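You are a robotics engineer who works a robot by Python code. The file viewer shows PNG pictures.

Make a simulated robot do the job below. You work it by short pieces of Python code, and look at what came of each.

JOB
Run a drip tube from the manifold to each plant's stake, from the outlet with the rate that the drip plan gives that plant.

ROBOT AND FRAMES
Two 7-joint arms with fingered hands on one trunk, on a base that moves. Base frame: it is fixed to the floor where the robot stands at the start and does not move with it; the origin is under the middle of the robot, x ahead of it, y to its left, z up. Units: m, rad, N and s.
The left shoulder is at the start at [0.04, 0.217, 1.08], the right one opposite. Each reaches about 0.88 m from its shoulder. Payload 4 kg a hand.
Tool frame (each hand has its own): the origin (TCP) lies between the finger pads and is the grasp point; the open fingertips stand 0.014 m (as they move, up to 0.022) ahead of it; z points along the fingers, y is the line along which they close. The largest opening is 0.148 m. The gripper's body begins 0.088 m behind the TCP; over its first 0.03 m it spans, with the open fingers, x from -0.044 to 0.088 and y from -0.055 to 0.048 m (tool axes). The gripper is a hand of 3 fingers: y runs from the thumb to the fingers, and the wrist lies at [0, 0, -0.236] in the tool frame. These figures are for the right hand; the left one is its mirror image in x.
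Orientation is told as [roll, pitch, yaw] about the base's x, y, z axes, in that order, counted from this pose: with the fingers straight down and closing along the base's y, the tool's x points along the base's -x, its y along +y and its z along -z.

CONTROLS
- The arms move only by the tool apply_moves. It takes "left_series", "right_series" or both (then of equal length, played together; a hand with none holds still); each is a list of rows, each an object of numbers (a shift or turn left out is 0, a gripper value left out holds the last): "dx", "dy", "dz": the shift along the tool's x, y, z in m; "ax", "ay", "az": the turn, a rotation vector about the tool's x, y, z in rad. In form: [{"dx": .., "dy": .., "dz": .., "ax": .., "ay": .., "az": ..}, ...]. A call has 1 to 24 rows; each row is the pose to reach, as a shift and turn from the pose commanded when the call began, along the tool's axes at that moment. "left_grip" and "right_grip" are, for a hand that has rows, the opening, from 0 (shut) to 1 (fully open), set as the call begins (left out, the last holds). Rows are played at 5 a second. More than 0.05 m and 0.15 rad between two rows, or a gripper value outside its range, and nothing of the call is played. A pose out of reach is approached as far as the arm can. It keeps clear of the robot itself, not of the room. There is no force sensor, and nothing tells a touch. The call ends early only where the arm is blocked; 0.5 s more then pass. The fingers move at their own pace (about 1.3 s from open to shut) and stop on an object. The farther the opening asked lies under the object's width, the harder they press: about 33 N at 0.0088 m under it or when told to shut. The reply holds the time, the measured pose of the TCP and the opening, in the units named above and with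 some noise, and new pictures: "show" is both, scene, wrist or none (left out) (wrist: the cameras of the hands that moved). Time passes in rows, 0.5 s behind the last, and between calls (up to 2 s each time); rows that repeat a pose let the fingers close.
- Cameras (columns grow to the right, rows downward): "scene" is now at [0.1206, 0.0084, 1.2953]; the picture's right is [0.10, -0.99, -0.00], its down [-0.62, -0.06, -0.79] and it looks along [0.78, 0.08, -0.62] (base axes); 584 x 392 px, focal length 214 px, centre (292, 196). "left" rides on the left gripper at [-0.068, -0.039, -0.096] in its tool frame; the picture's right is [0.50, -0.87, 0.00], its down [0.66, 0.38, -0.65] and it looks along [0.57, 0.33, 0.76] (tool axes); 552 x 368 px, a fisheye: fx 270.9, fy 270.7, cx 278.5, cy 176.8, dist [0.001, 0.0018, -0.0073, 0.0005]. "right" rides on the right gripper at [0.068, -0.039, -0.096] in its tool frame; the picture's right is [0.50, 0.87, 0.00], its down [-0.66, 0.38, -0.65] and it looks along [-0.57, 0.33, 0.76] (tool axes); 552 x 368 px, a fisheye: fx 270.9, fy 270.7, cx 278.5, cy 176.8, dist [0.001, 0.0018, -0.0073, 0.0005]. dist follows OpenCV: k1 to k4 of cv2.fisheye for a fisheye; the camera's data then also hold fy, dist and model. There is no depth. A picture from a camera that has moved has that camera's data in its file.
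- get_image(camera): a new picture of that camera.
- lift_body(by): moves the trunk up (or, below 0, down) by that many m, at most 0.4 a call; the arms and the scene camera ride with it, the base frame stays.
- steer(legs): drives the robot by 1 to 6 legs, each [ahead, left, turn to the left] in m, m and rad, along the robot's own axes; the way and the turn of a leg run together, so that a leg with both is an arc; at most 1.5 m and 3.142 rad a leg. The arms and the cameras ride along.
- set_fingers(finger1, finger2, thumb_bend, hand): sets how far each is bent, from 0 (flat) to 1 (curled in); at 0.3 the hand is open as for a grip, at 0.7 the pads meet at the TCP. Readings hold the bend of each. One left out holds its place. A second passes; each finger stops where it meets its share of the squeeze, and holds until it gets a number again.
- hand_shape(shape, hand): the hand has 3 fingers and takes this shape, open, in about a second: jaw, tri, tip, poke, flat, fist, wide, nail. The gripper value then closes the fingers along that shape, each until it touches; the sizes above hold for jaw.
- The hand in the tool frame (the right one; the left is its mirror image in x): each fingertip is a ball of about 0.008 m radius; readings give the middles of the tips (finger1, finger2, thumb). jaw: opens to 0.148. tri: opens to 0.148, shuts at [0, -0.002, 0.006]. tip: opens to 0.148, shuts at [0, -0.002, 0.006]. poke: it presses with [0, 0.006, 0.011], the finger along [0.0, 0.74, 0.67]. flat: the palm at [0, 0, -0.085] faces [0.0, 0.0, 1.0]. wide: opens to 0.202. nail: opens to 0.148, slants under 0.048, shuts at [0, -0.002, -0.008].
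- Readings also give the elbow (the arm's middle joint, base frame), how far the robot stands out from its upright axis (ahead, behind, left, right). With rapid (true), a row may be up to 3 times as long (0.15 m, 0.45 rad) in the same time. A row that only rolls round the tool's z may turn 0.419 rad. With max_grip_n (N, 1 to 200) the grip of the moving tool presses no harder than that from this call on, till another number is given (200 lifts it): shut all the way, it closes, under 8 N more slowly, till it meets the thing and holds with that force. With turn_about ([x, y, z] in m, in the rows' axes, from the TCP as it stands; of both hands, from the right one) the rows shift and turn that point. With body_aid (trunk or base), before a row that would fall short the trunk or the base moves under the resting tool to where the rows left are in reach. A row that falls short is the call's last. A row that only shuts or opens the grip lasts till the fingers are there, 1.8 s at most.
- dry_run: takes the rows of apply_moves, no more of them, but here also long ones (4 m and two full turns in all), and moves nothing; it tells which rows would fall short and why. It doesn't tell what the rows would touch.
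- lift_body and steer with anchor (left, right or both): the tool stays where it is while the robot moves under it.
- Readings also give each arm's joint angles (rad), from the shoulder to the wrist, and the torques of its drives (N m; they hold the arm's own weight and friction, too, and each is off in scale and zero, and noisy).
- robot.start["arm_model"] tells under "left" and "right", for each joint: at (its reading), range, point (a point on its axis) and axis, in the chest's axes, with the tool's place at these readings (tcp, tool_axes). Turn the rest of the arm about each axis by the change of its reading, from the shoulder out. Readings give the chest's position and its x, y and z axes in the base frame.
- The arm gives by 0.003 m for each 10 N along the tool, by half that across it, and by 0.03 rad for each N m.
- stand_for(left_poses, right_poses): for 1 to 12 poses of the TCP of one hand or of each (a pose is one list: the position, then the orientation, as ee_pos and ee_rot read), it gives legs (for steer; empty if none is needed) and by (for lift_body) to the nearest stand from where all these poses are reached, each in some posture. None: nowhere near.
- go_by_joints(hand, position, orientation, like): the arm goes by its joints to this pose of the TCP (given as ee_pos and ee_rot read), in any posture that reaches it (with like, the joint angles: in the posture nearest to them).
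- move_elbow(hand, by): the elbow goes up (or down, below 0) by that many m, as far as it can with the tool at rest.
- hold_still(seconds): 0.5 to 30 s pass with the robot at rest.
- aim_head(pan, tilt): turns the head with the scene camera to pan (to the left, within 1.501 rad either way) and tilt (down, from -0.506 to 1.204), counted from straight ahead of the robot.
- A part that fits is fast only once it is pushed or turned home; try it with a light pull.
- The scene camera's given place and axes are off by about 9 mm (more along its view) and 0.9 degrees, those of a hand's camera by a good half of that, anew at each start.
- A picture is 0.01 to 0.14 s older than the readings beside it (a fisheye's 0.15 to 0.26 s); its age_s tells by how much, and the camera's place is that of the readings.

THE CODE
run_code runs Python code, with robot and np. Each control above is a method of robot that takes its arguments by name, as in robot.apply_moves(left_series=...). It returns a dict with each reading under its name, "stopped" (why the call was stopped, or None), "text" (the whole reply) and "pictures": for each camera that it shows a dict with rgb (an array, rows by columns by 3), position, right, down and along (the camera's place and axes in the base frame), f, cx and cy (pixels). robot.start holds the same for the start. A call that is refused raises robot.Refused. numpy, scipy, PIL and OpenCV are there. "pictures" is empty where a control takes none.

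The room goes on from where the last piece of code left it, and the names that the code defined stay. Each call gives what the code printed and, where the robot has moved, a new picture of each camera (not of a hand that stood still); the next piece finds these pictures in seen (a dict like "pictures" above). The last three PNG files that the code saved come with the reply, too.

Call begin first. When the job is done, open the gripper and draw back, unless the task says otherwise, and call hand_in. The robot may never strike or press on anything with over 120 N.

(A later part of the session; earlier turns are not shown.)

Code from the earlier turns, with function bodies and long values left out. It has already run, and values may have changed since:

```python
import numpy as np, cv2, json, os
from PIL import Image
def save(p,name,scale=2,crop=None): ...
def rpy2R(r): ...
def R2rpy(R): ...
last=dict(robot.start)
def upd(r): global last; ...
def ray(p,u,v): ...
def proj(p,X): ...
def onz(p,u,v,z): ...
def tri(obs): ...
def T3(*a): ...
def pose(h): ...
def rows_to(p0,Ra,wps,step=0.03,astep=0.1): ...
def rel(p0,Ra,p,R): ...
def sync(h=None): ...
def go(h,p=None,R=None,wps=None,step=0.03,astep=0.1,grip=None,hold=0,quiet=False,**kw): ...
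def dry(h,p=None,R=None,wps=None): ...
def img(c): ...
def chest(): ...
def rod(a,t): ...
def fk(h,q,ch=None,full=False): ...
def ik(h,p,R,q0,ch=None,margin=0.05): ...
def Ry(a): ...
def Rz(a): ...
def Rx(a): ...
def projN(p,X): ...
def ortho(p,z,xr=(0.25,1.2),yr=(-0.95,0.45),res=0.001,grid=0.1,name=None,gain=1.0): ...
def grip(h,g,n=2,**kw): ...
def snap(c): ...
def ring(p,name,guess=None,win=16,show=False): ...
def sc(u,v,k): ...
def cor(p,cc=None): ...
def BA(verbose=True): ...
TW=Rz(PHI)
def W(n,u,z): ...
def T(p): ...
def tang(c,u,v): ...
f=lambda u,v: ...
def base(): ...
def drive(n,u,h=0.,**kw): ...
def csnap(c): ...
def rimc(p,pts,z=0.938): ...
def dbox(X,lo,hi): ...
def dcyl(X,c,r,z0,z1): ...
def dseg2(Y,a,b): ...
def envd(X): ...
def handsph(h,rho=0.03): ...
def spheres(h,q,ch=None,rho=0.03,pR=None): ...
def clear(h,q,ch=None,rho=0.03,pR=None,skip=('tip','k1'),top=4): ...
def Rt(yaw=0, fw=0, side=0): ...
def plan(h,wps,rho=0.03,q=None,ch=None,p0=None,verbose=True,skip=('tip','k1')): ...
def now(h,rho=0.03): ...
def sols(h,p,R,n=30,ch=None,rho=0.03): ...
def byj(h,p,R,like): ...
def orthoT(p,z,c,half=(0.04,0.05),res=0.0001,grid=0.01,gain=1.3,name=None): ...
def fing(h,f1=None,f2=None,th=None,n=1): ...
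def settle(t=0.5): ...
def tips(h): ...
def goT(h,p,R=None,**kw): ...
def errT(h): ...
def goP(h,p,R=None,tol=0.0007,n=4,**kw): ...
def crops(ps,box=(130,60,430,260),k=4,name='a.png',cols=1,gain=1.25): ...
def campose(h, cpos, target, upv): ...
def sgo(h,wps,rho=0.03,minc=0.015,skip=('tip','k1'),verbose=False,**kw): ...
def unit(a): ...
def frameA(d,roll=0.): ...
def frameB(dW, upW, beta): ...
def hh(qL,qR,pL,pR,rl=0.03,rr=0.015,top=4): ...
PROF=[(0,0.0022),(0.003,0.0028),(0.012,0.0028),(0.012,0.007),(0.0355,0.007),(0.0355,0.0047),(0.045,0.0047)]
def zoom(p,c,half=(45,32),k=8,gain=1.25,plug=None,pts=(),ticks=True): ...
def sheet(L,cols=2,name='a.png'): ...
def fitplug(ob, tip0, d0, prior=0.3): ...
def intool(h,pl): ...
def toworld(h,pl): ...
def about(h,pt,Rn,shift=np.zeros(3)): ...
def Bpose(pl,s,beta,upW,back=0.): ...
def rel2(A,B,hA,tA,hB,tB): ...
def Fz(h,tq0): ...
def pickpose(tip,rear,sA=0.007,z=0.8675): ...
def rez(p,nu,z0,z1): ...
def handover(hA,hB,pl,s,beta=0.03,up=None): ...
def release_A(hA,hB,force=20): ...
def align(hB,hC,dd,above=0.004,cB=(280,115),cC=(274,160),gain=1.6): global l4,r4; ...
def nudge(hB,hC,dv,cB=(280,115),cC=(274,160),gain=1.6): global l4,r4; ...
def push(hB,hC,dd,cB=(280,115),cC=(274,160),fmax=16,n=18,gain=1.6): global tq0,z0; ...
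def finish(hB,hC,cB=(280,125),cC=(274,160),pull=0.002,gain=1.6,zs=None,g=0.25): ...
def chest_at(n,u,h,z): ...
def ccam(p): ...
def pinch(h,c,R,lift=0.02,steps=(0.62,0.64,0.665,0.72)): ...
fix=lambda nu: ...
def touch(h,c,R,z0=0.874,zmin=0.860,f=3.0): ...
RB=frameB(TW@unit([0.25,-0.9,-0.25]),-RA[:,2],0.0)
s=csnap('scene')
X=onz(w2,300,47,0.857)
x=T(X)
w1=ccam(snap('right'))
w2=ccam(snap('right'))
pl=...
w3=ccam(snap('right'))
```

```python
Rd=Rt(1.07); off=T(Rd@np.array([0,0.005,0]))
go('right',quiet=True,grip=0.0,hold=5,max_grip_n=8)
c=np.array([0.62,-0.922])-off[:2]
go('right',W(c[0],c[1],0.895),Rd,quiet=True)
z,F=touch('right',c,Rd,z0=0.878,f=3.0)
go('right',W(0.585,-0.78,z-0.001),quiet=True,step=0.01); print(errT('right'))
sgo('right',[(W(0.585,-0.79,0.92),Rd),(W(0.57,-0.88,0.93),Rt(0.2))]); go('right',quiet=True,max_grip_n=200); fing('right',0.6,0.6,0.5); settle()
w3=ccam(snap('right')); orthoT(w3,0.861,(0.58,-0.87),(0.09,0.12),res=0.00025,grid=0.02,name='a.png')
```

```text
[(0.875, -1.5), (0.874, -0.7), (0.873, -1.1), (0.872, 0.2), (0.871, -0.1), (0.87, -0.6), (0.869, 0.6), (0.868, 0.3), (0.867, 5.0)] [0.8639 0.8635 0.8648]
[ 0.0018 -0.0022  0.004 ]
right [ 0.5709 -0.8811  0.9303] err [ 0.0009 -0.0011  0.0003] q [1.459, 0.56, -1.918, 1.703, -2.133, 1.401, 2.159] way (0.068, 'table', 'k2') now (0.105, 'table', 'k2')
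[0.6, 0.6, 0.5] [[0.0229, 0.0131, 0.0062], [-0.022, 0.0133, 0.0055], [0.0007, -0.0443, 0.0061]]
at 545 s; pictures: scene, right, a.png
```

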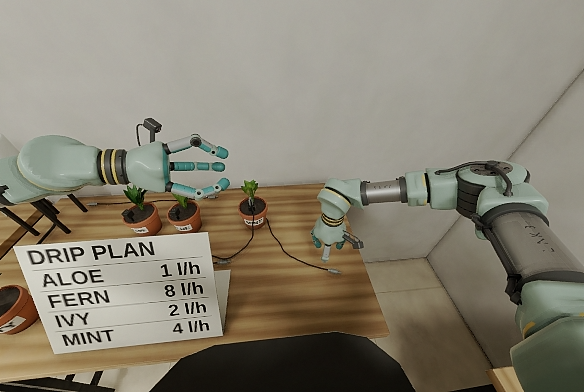

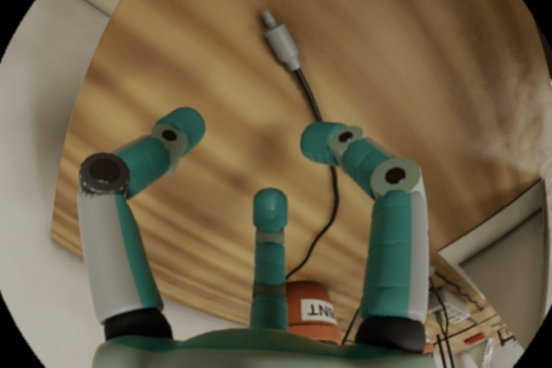

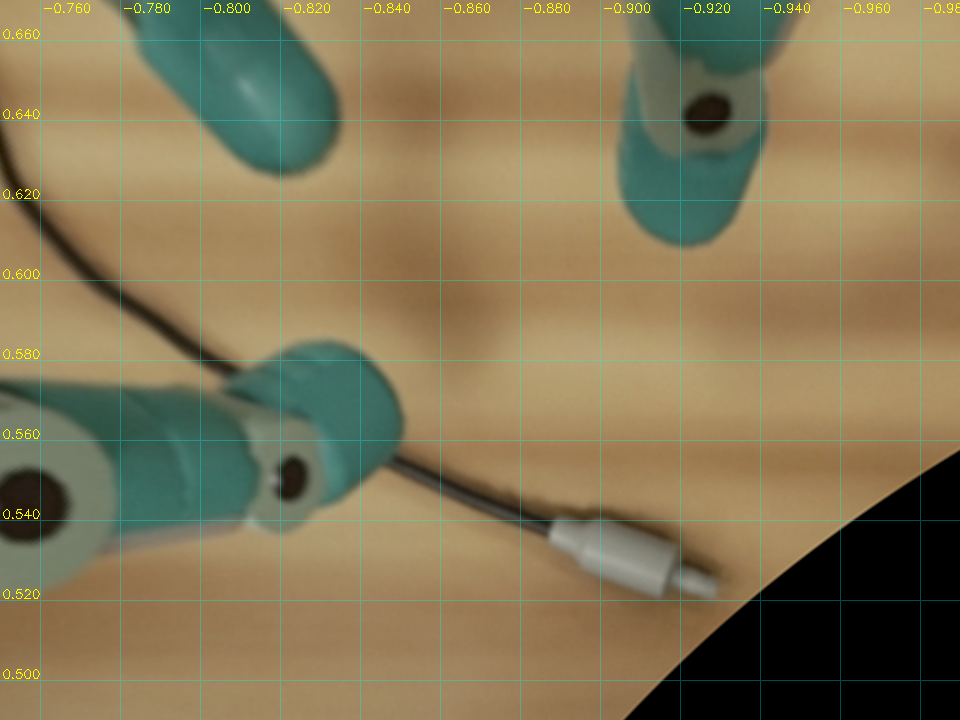

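```python
qL0=np.array(last['left_joint angles']); qR0=np.array(last['right_joint angles'])
for bu in (-0.72,-0.82):
  ch=chest_at(0.085,bu,0,last['chest position'][2])
  for H_,d in [((0.60,-0.86,1.08),(0.2,-0.95,-0.2)),((0.60,-0.86,1.08),(0.0,-0.95,-0.25)),((0.58,-0.88,1.03),(0.3,-0.9,-0.25)),((0.56,-0.88,1.03),(0.5,-0.85,-0.2)),((0.60,-0.86,1.12),(0.1,-0.95,-0.15))]:
    RA=frameA(d); H=W(*H_); RB=frameB(TW@unit(d),-RA[:,2],0.05); pB=H+RA@np.array([0,0.022,0.007])
    out=[]
    for back in (0.06,0):
        q,e=ik('left',pB-RB[:,2]*back,RB,np.array([1.7,0.8,-1.9,2.0,-1.0,0.6,-0.9]),ch); out.append((round(e,3),q.round(1).tolist(),clear('left',q,ch)[0]))
    print(bu,H_,d,out)
```

```text
-0.72 (0.6, -0.86, 1.08) (0.2, -0.95, -0.2) [(np.float64(0.0), [1.2, 0.6, -1.6, 1.8, -1.0, 0.2, -1.1], (-0.032, 'sign', 'wrist')), (np.float64(0.0), [1.2, 0.5, -1.6, 1.7, -1.0, 0.1, -1.0], (-0.031, 'sign', 'wrist2'))]
-0.72 (0.6, -0.86, 1.08) (0.0, -0.95, -0.25) [(np.float64(0.0), [1.2, 0.6, -1.5, 1.6, -0.8, 0.6, -1.5], (0.012, 'sign', 'wrist2')), (np.float64(0.0), [1.2, 0.4, -1.5, 1.5, -0.9, 0.6, -1.4], (0.0, 'sign', 'wrist2'))]
-0.72 (0.58, -0.88, 1.03) (0.3, -0.9, -0.25) [(np.float64(0.0), [1.4, 0.5, -2.0, 1.9, -0.7, -0.3, -1.0], (-0.021, 'sign', 'wrist')), (np.float64(0.0), [0.8, 0.4, -1.2, 1.8, -2.3, 0.5, -0.2], (-0.019, 'sign', 'wrist2'))]
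-0.72 (0.56, -0.88, 1.03) (0.5, -0.85, -0.2) [(np.float64(0.0), [0.3, 0.3, -0.8, 2.1, -2.8, 0.8, -0.2], (0.046, 'sign', 'wrist')), (np.float64(0.0), [0.4, 0.2, -0.8, 1.9, -2.8, 0.8, -0.3], (0.041, 'sign', 'wrist2'))]
-0.72 (0.6, -0.86, 1.12) (0.1, -0.95, -0.15) [(np.float64(0.0), [1.2, 0.6, -1.4, 1.7, -0.9, 0.4, -1.3], (0.004, 'sign', 'wrist')), (np.float64(0.0), [1.2, 0.5, -1.5, 1.6, -0.9, 0.4, -1.2], (-0.005, 'sign', 'wrist2'))]
-0.82 (0.6, -0.86, 1.08) (0.2, -0.95, -0.2) [(np.float64(0.0), [1.1, 0.9, -1.4, 1.8, -0.8, 0.5, -1.4], (-0.032, 'sign', 'wrist')), (np.float64(0.0), [1.1, 0.7, -1.5, 1.8, -0.9, 0.4, -1.3], (-0.033, 'sign', 'wrist2'))]
-0.82 (0.6, -0.86, 1.08) (0.0, -0.95, -0.25) [(np.float64(0.0), [1.2, 0.8, -1.5, 1.6, -0.8, 0.8, -1.7], (0.009, 'sign', 'wrist2')), (np.float64(0.0), [1.2, 0.6, -1.5, 1.6, -0.8, 0.7, -1.6], (-0.003, 'sign', 'wrist2'))]
-0.82 (0.58, -0.88, 1.03) (0.3, -0.9, -0.25) [(np.float64(0.0), [1.2, 0.8, -1.7, 2.0, -1.1, 0.0, -1.0], (-0.021, 'sign', 'wrist')), (np.float64(0.0), [1.2, 0.7, -1.8, 1.9, -1.0, -0.1, -0.9], (-0.015, 'sign', 'wrist2'))]
-0.82 (0.56, -0.88, 1.03) (0.5, -0.85, -0.2) [(np.float64(0.0), [1.2, 0.8, -2.0, 2.2, -0.6, -0.6, -1.1], (0.046, 'sign', 'wrist')), (np.float64(0.0), [1.2, 0.6, -2.0, 2.0, -0.6, -0.6, -1.1], (0.031, 'sign', 'wrist2'))]
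-0.82 (0.6, -0.86, 1.12) (0.1, -0.95, -0.15) [(np.float64(0.0), [1.1, 0.8, -1.4, 1.7, -0.7, 0.7, -1.6], (0.004, 'sign', 'wrist')), (np.float64(0.0), [1.1, 0.7, -1.4, 1.7, -0.8, 0.6, -1.5], (-0.007, 'sign', 'wrist2'))]
at 545 s; pictures: none, as the robot has not moved
```

```python
c,yaw=pickpose((0.523,-0.929),(0.538,-0.887),sA=0.017); print(c,yaw)
fing('right',0.615,0.615,0.5)
sgo('right',[(W(c[0],c[1],0.92),Rt(yaw)),(W(c[0],c[1],0.885),Rt(yaw))],rho=0.03); settle()
r6=ccam(snap('right')); orthoT(r6,0.861,(0.53,-0.91),(0.03,0.04),name='a.png')
```

```text
(np.float64(0.5291546544120073), np.float64(-0.9117669676463793), 0.8675) -0.34302394042070344
[0.61, 0.61, 0.5] [[0.0207, 0.0111, 0.0052], [-0.0222, 0.0121, 0.0068], [0.0007, -0.0443, 0.0061]]
right [ 0.5261 -0.9117  0.8853] err [-0.003   0.      0.0003] q [1.314, 0.677, -1.874, 1.815, -2.3, 1.398, 2.751] way (0.06, 'table', 'k2') now (0.06, 'table', 'k2')
at 548 s; pictures: scene, right, a.png
```

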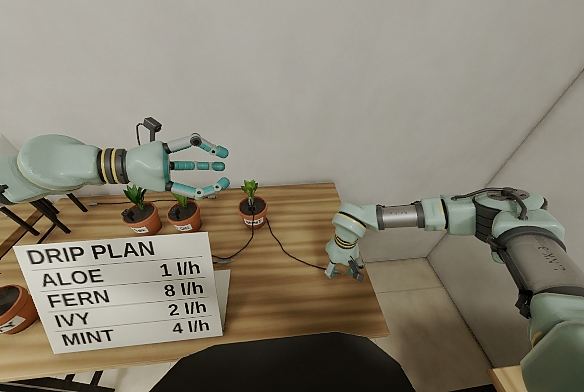

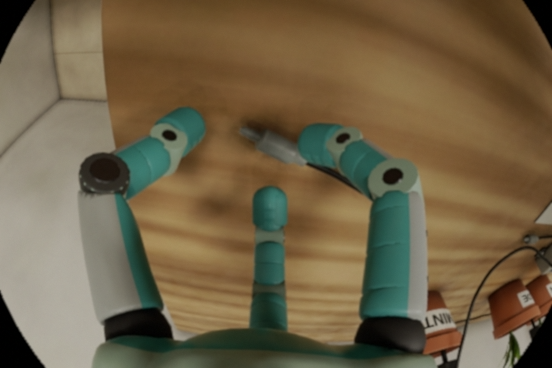

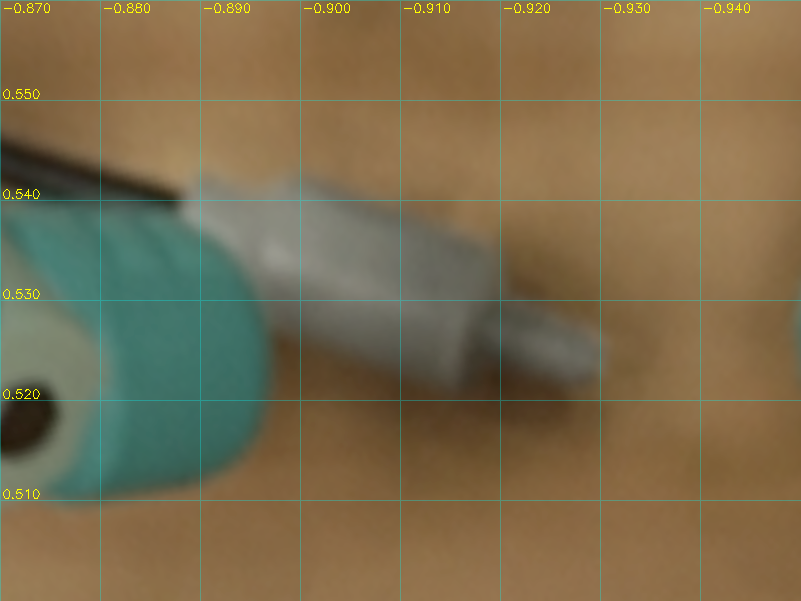

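```python
def pinch2(h,c,R,end=0.76,lift=0.03,z0=0.874):
    fing(h,0.625,0.625)
    z,F=touch(h,c,R,z0=z0)
    L=[csnap(h)]
    go(h,W(c[0],c[1],z+0.002),quiet=True,hold=1)
    for b in (0.64,0.66,0.69): fing(h,b,b)
    go(h,W(c[0],c[1],z),quiet=True,hold=1); L.append(csnap(h))
    fing(h,end,end); settle(1); print(last[h+'_fingertips']); L.append(csnap(h))
    go(h,W(c[0],c[1],z+lift),quiet=True,step=0.008); settle(); print(last[h+'_fingertips']); L.append(csnap(h))
    sheet([zoom(a,(275,155),(60,42),6) for a in L]); return L[-1]
c,yaw=pickpose((0.5242,-0.9305),(0.5392,-0.888),sA=0.0175)
a=pinch2('right',c,Rt(yaw))
```

```text
[0.62, 0.62, 0.5] [[0.02, 0.0111, 0.0062], [-0.0197, 0.0107, 0.0059], [0.0007, -0.0443, 0.0061]]
[(0.871, 2.4), (0.87, 0.2), (0.869, 0.2), (0.868, 0.2), (0.867, -0.3), (0.866, -0.3), (0.865, -0.5), (0.864, 0.5), (0.863, 3.7)] [0.8591 0.86   0.8598]
[0.64, 0.64, 0.5] [[0.0168, 0.0091, 0.006], [-0.0166, 0.0093, 0.0063], [0.0007, -0.0443, 0.0061]]
[0.66, 0.67, 0.5] [[0.0136, 0.0085, 0.0058], [-0.0129, 0.0075, 0.0046], [0.0007, -0.0443, 0.0061]]
[0.66, 0.65, 0.5] [[0.0122, 0.0094, 0.0058], [-0.0131, 0.0099, 0.0069], [0.0007, -0.0443, 0.0061]]
[0.67, 0.68, 0.5] [[0.0134, 0.0038, 0.0061], [-0.0118, 0.0029, 0.0069], [0.0007, -0.0443, 0.0061]]
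[[0.0134, 0.0038, 0.0061], [-0.0118, 0.0029, 0.0069], [0.0007, -0.0443, 0.0061]]
[[0.0134, 0.0038, 0.0061], [-0.0118, 0.0029, 0.0069], [0.0007, -0.0443, 0.0061]]
at 565 s; pictures: scene, right, a.png
```

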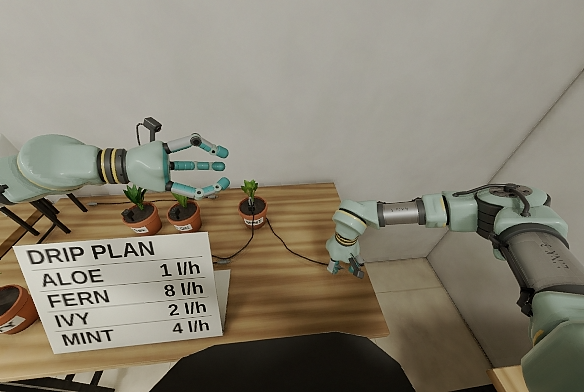

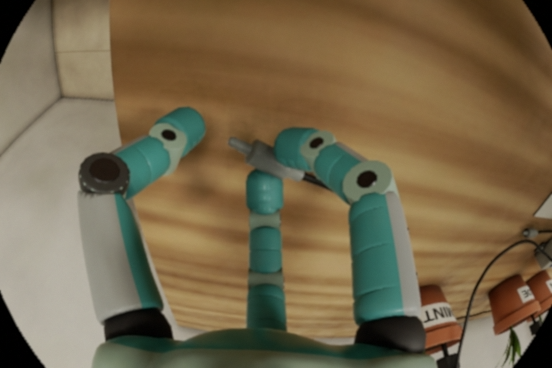

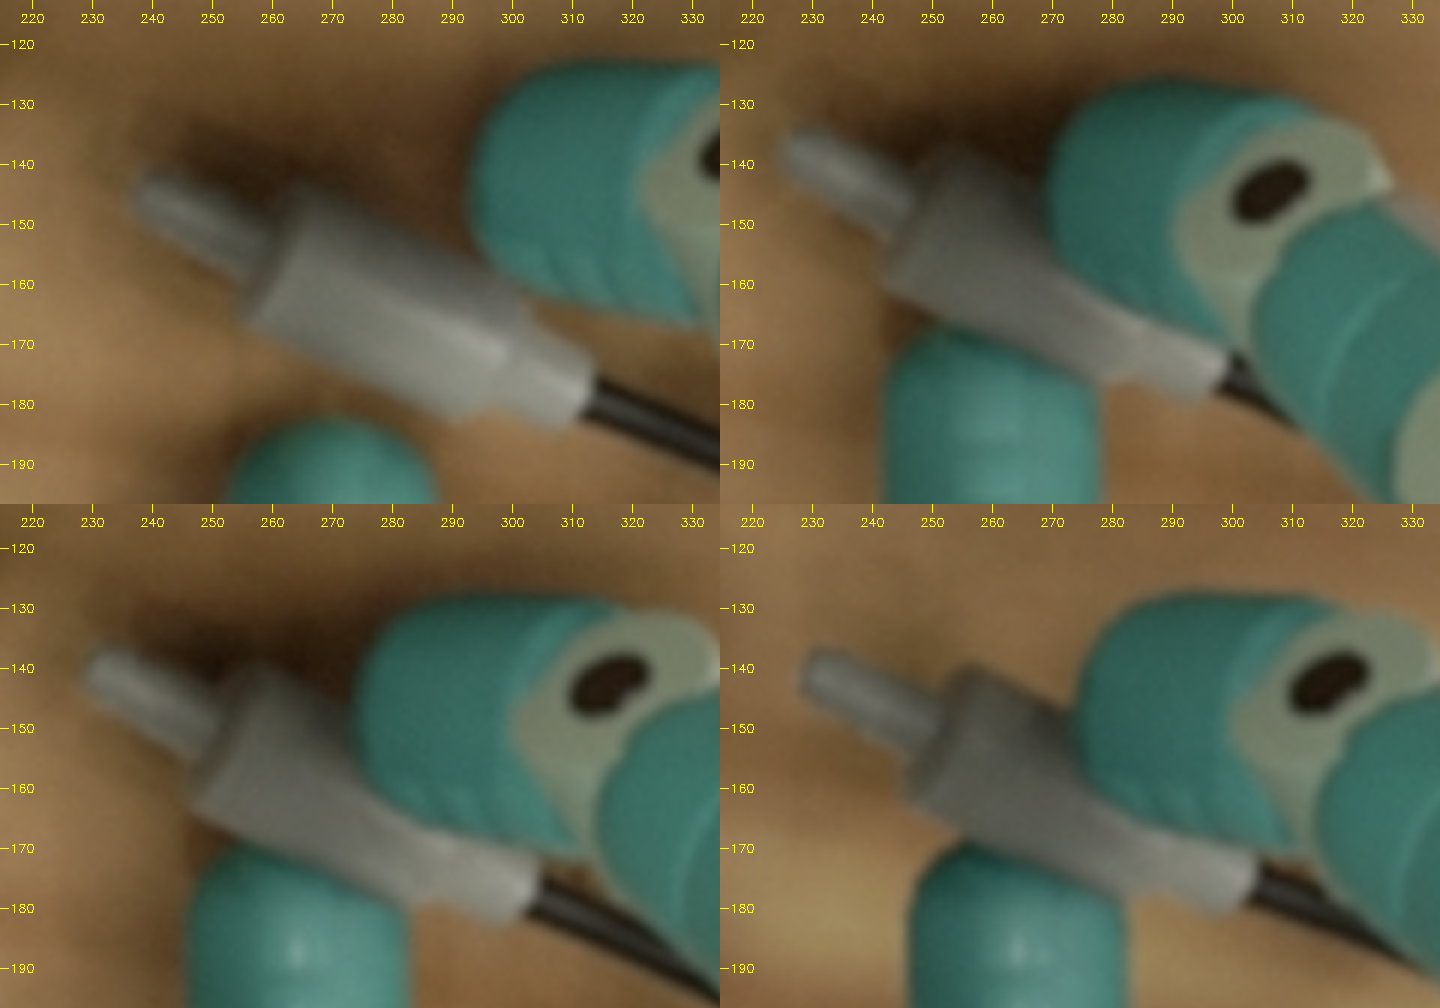

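```python
L=[a]
for p_,d in [((0.56,-0.86,0.98),(-0.2,-0.95,0.05)),((0.59,-0.82,1.08),(0,-0.95,0.1))]:
    sgo('right',[(W(*p_),frameA(d))],rho=0.03,step=0.02); L.append(csnap('right')); print(last['right_fingertips'][:2])
s=csnap('scene'); sheet([zoom(a,(275,155),(60,42),5) for a in L],3)
```

```text
right [ 0.5604 -0.8634  0.9819] err [ 0.0004 -0.0034  0.0019] q [1.534, 0.527, -1.857, 1.782, -2.15, 1.592, 2.578] way (0.089, 'table', 'k2') now (0.155, 'table', 'k2')
[[0.0134, 0.0038, 0.0061], [-0.0118, 0.0029, 0.0069]]
right [ 0.5894 -0.8195  1.0803] err [-0.0006  0.0005  0.0003] q [1.737, 0.38, -1.838, 1.662, -2.009, 1.749, 2.279] way (0.178, 'table', 'k2') now (0.197, 'mint_plant', 'k2')
[[0.0134, 0.0038, 0.0061], [-0.0118, 0.0029, 0.0069]]
at 569 s; pictures: scene, right, a.png
```

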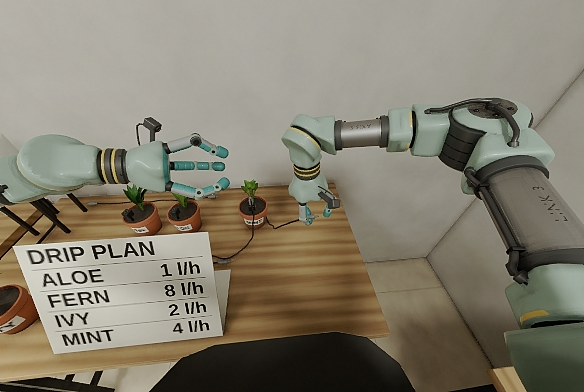

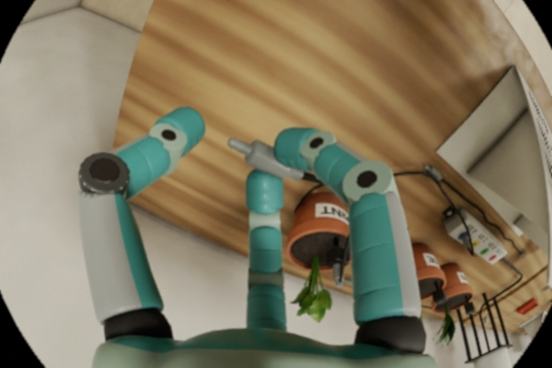

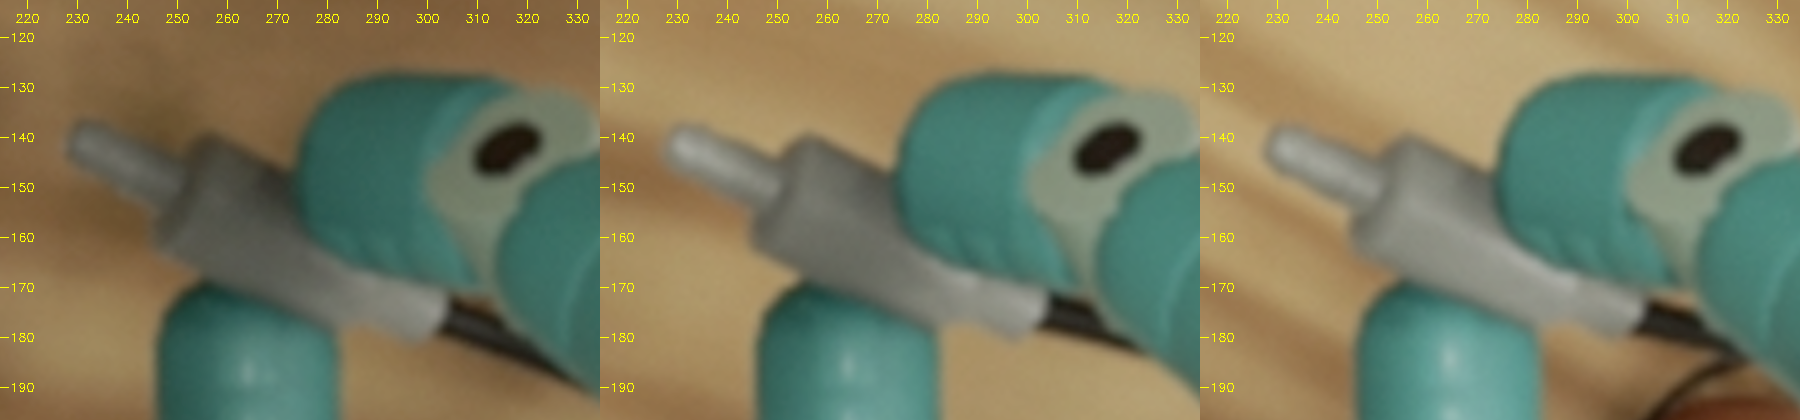

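```python
d=unit([0.1,-0.95,-0.2]); RA=frameA(d); H=W(0.62,-0.78,1.205)
sgo('right',[(H,RA)],rho=0.03,step=0.02)
RB=frameB(TW@d,-RA[:,2],0.15); pB=H+RA@np.array([0,0.022,0.007])
sgo('left',[(pB-RB[:,2]*0.06+[0,0,0.005],RB)],rho=0.03,grip=0.3); settle()
a=ccam(snap('right')); b=csnap('left'); a=csnap('right'); print(last['right_fingertips'])
sheet([zoom(a,(270,160)),zoom(b,proj(b,H)+[0,5])])
```

```text
right [ 0.6209 -0.782   1.204 ] err [ 0.0009 -0.002  -0.001 ] q [1.836, 0.414, -1.634, 1.47, -1.77, 1.775, 1.969] way (0.2, 'mint_plant', 'k2') now (0.232, 'sign', 'k2')
left [ 0.6086 -0.7021  1.2293] err [-0.0031 -0.0009  0.0007] q [1.463, 0.784, -1.443, 1.785, -1.011, 0.719, -1.075] way (0.118, 'sign', 'palm') now (0.118, 'sign', 'palm')
[[0.0134, 0.0038, 0.0061], [-0.0118, 0.0029, 0.0069], [0.0007, -0.0443, 0.0061]]
at 574 s; pictures: scene, right, left, a.png
```

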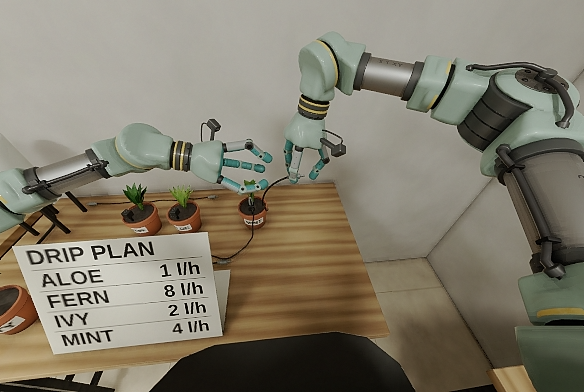

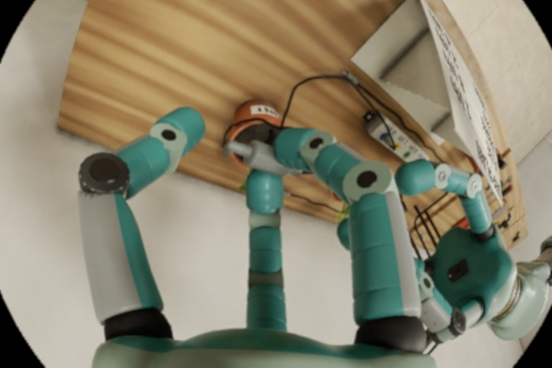

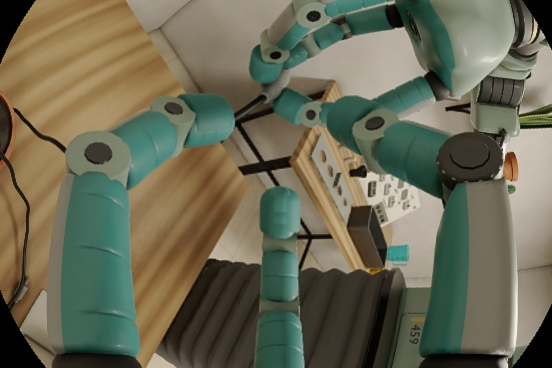

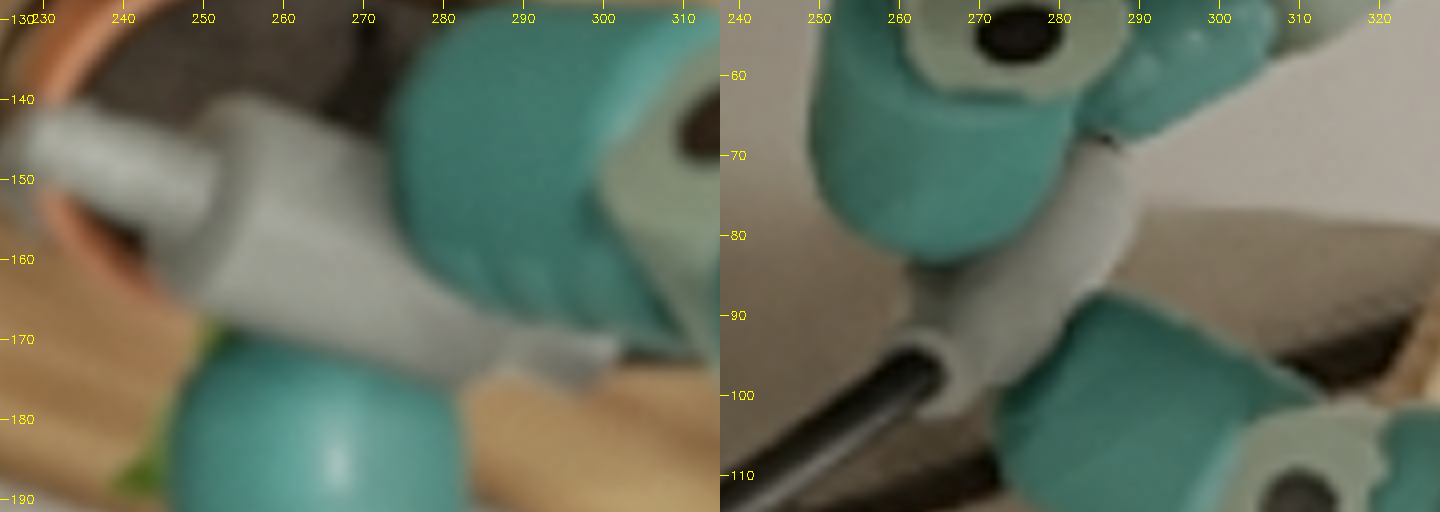

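```python
import inspect
sheet([zoom(a,(262,155),(60,42),6),zoom(b,(275,85),(60,42),6)])
```

```text
at 574 s; pictures: a.png
```

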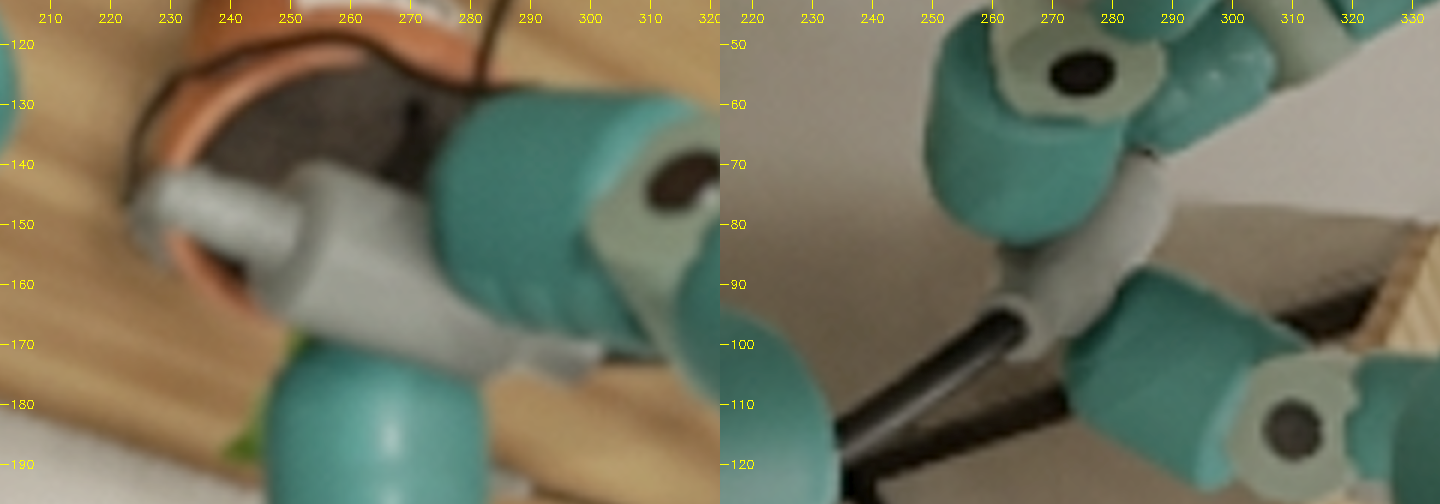

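```python
pl=fitplug([(a,0,228.5,145.5),(a,0.012,249,152.5),(a,0.045,300,171),(b,0.045,263,97.3),(b,0,285.5,69.5)],*toworld('right',(np.array([0,-0.023,0.003]),np.array([0,-0.97,-0.2]))))
print(intool('right',pl),T(pl[0]),T(pl[1]))
sheet([zoom(a,(262,155),(60,42),6,plug=pl),zoom(b,(275,85),(60,42),6,plug=pl)])
print(T(pose('left')[0]),T(pose('right')[0]),last['left_joint angles'],last['right_joint angles'])
```

```text
res [ 0.4 -1.1  1.1 -0.5  1.  -0.5 -0.3 -1.4  0.3 -3.1]
(array([ 0.0006, -0.0228,  0.0019]), array([ 0.0422, -0.9778, -0.2054])) [ 0.6219 -0.8038  1.1983] [ 0.0597 -0.9982  0.0061]
[ 0.6093 -0.7011  1.2277] [ 0.6202 -0.7819  1.2047] [1.463, 0.785, -1.443, 1.784, -1.011, 0.719, -1.075] [1.838, 0.414, -1.634, 1.471, -1.77, 1.775, 1.97]
at 574 s; pictures: a.png
```

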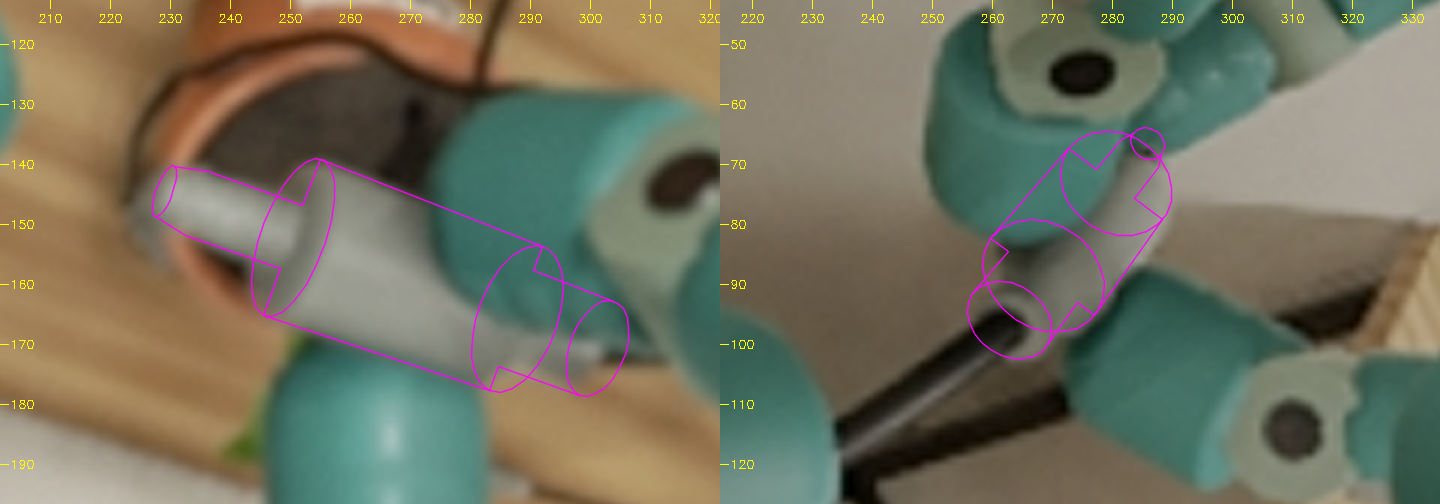

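```python
handover('right','left',pl,0.030,beta=0.12)
```

```text
left [ 0.6179 -0.7338  1.2009] err [ 0.0002 -0.0007 -0.0004] q [1.161, 0.672, -1.225, 1.655, -0.848, 0.738, -1.428] way (0.041, 'sign', 'fore2') now (0.045, 'sign', 'fore2')
[-0.0007  0.0011  0.0001]
[[-0.0161, 0.0088, 0.0055], [0.0161, 0.0094, 0.0058], [-0.0003, -0.0191, 0.0063]] 0.0214
[[-0.0097, 0.0052, 0.0058], [0.0108, 0.0048, 0.0057], [-0.0004, -0.0045, 0.0042]] 0.0031 [[0.0124, 0.003, 0.0047], [-0.009, 0.0015, 0.0046], [0.0007, -0.0443, 0.0061]]
at 587 s; pictures: scene, left, a.png
```

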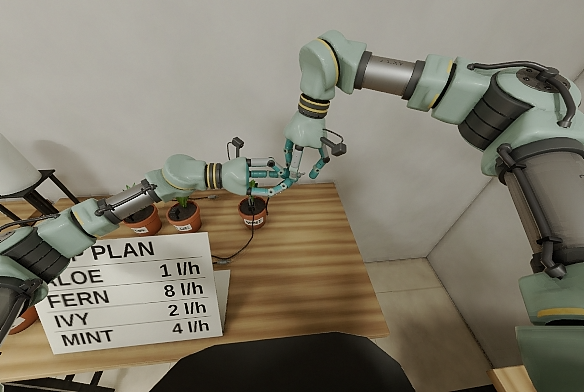

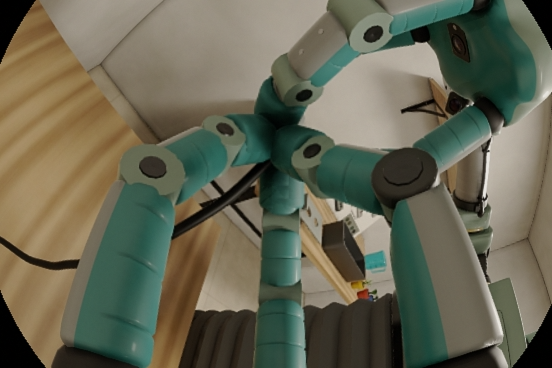

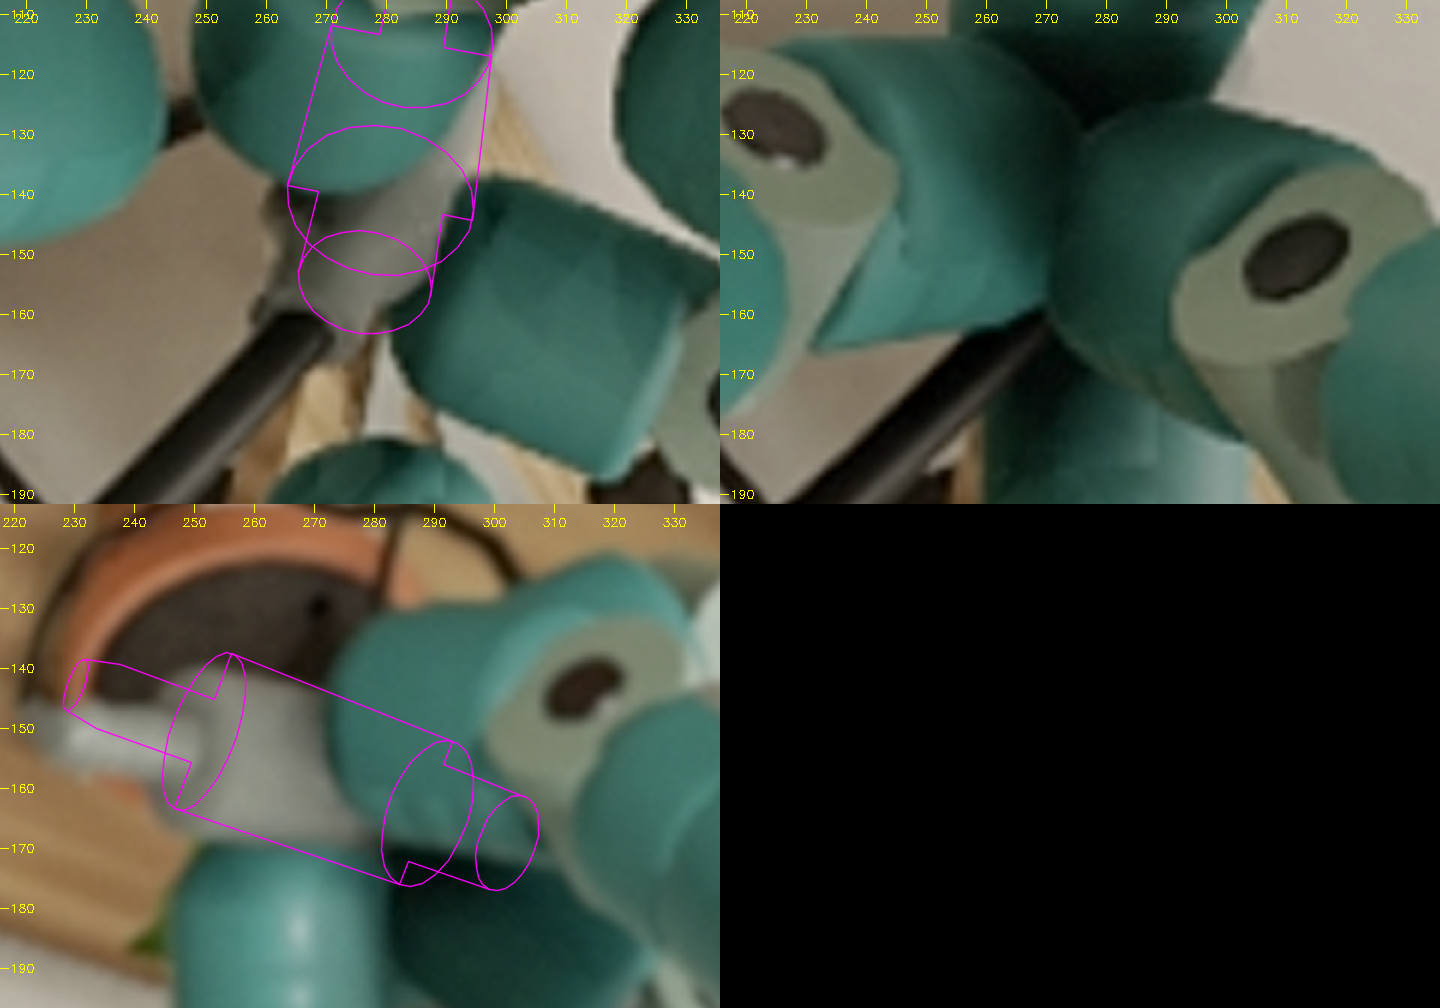

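```python
settle()
a=csnap('right'); b=csnap('left'); s=snap('scene')
print(last['left_fingertips'],last['left_gripper_width'],last['right_fingertips'],last['left_bend'],last['right_bend'])
print(tips('left'),tips('right'))
sheet([zoom(a,(278,155),(90,63),4,gain=1.5),zoom(b,(276,150),(90,63),4,gain=1.5)])
Image.fromarray(zoom(s,(285,175),(40,30),14)).save('b.png')
Image.fromarray(a['rgb']).resize((1104,736)).save('c.png')
```

```text
[[-0.0097, 0.0052, 0.0058], [0.0108, 0.0048, 0.0057], [-0.0004, -0.0045, 0.0042]] 0.0031 [[0.0124, 0.003, 0.0047], [-0.009, 0.0015, 0.0046], [0.0007, -0.0443, 0.0061]] [0.69, 0.68, 0.72] [0.68, 0.7, 0.5]
[[ 0.6289 -0.7613  1.1929]
 [ 0.6084 -0.7624  1.1934]
 [ 0.6196 -0.7614  1.2028]] [[ 0.6074 -0.7801  1.2023]
 [ 0.6289 -0.7795  1.2021]
 [ 0.6237 -0.8248  1.1914]]
at 587 s; pictures: scene, a.png, b.png, c.png
```

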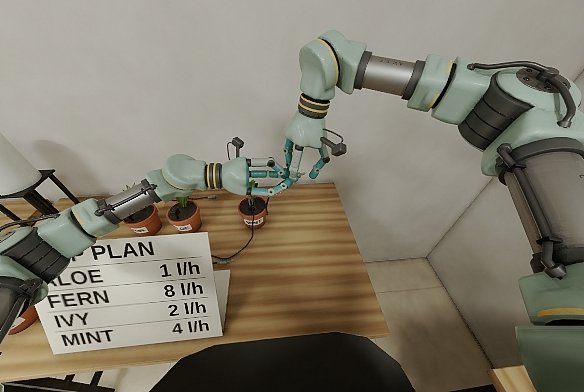

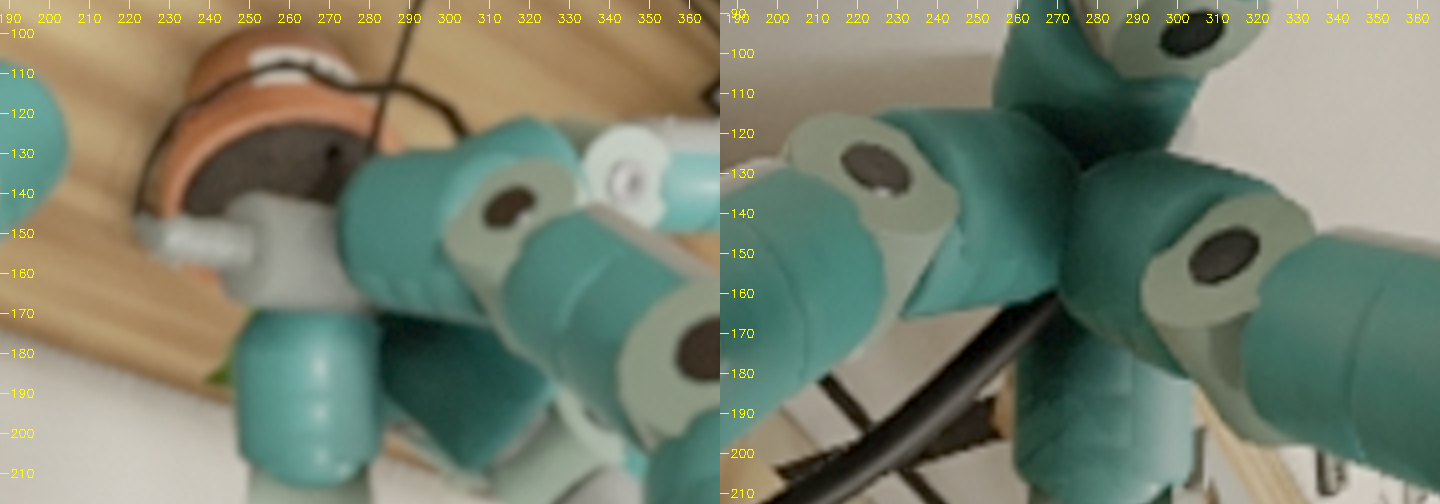

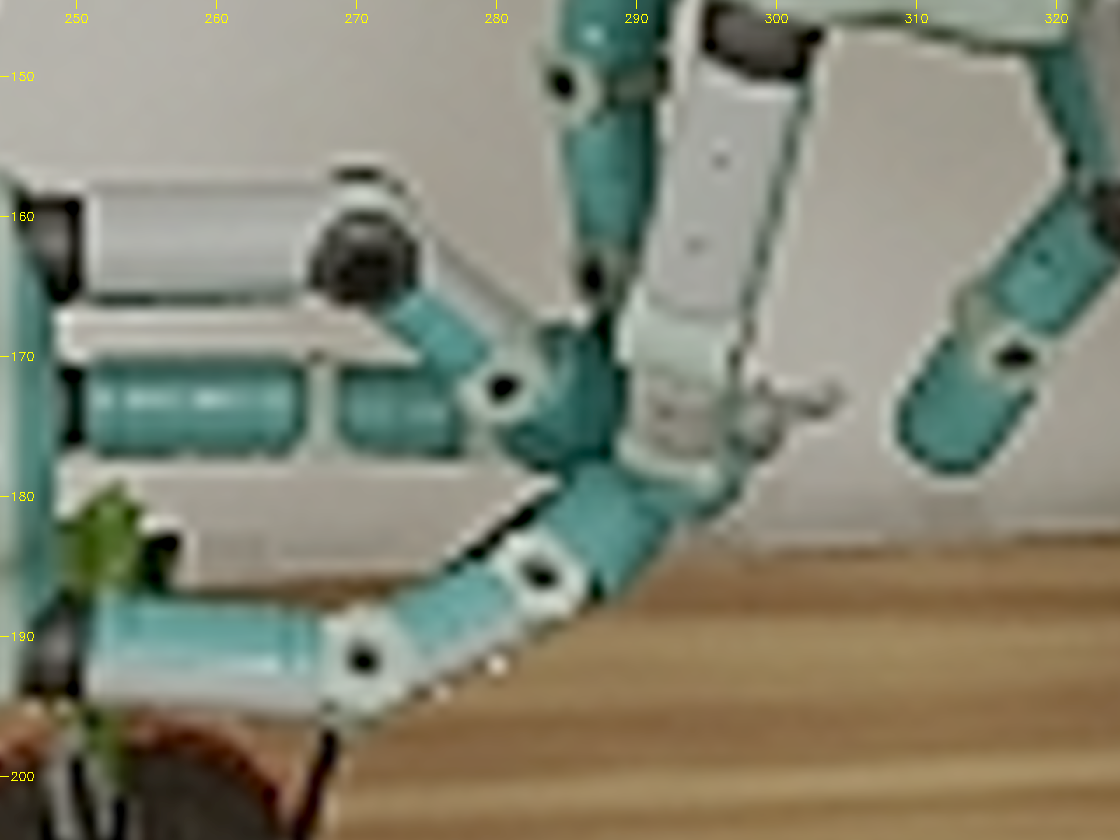

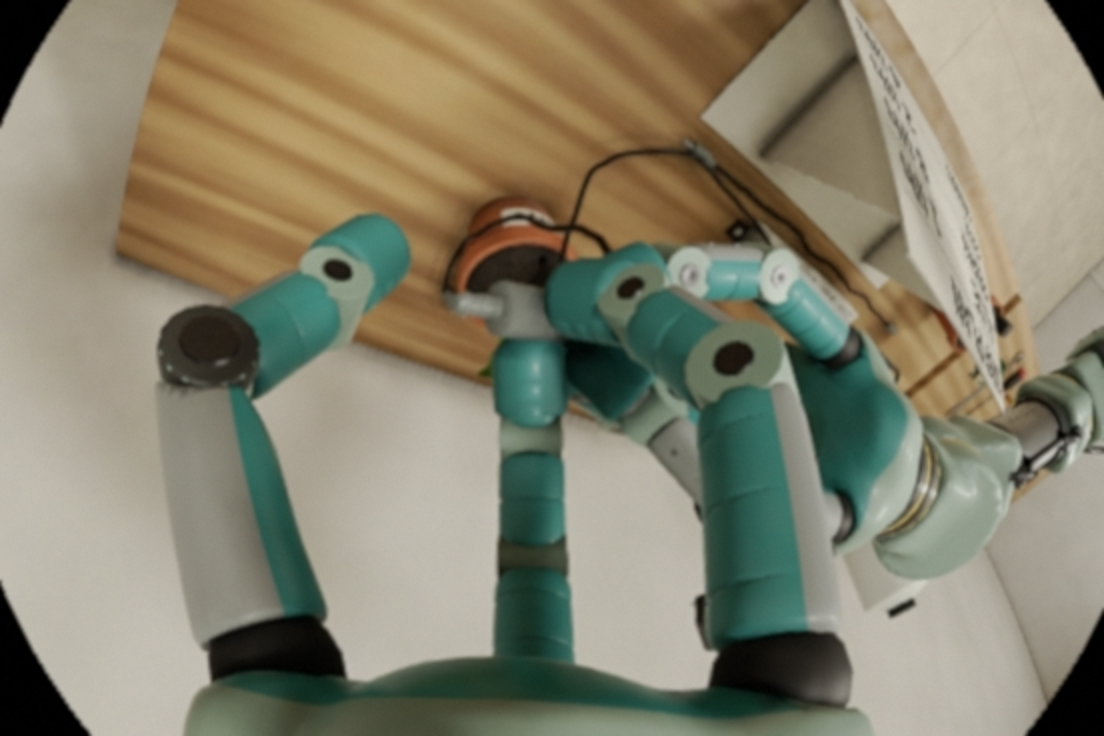

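```python
go('left',quiet=True,grip=0.1,hold=3); settle()
print(last['left_fingertips'],last['left_gripper_width'],last['right_fingertips'])
a=csnap('right'); b=csnap('left')
sheet([zoom(a,(268,155),(60,42),6,gain=1.6),zoom(b,(276,150),(60,42),6,gain=1.8)])
```

```text
[[-0.0125, 0.0079, 0.0064], [0.0133, 0.0084, 0.0061], [0.0003, -0.016, 0.006]] 0.0149 [[0.0124, 0.003, 0.0047], [-0.009, 0.0015, 0.0046], [0.0007, -0.0443, 0.0061]]
at 589 s; pictures: scene, left, a.png
```

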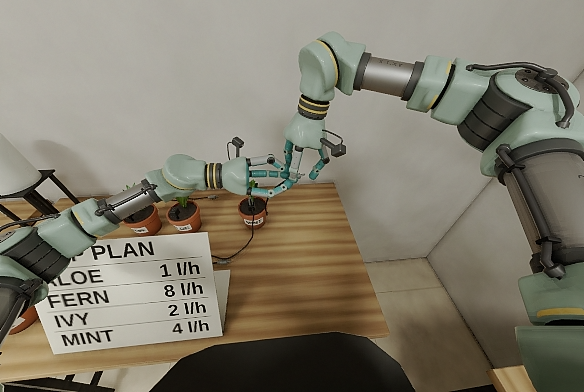

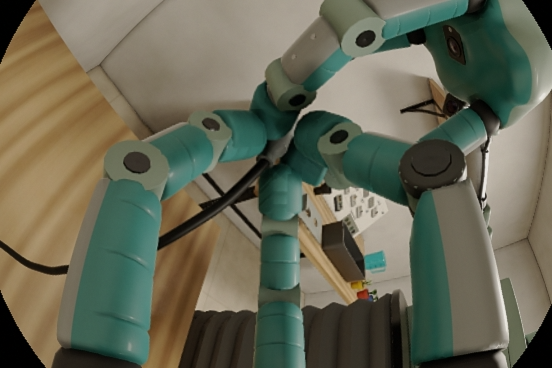

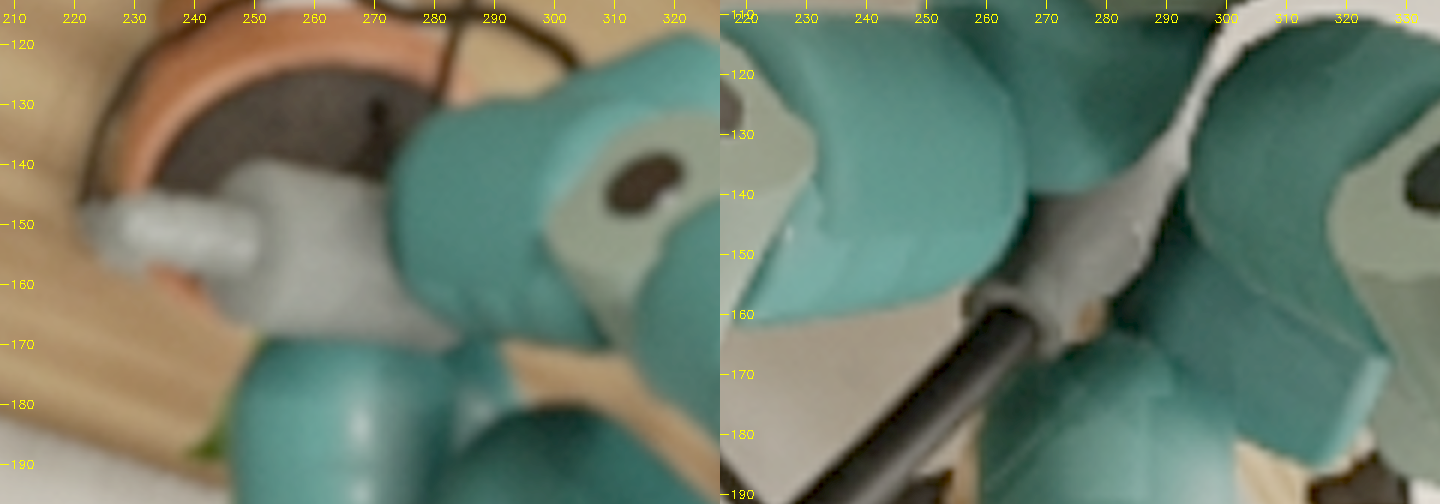

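```python
pl2=fitplug([(a,0,229,150.5),(a,0.012,250,153),(a,None,275,156.5),(b,0.045,264.5,162),(b,None,277,143)],*pl)
print(intool('right',pl2),T(pl2[0]),T(pl2[1]),intool('left',pl2))
rear=pl2[0]-0.045*pl2[1]; print('rear in left',pose('left')[1].T@(rear-pose('left')[0]))
sheet([zoom(a,(268,155),(60,42),6,gain=1.6,plug=pl2),zoom(b,(276,150),(60,42),6,gain=1.8,plug=pl2)])
print(PROF)
# check the left camera against its own and the right hand's fingertips
for h in('left','right'):
    for t in last[h+'_fingertips']:
        X=pose(h)[0]+pose(h)[1]@np.array(t); print(h,proj(a,X).round(1),proj(b,X).round(1))
```

```text
res [ 0.3  0.3  0.5 -0.   0.8  1.1 -0.3 -1.5]
(array([ 0.0009, -0.0214, -0.0046]), array([ 0.0137, -0.8748, -0.4844])) [ 0.6208 -0.8033  1.2049] [ 0.0841 -0.9502  0.3   ] (array([ 0.0014, -0.0117,  0.0439]), array([-0.0286, -0.4118,  0.9108]))
rear in left [0.0027 0.0068 0.003 ]
[(0, 0.0022), (0.003, 0.0028), (0.012, 0.0028), (0.012, 0.007), (0.0355, 0.007), (0.0355, 0.0047), (0.045, 0.0047)]
left [278.2 172.1] [245.  133.1]
left [304.6 141. ] [274.8 174.6]
left [296.3 187.8] [309.4 132.3]
right [287.7 143.9] [298.6 148.4]
right [263.6 171.9] [276.7 114.5]
right [189.8 118.8] [276.8  93.9]
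at 589 s; pictures: a.png
```

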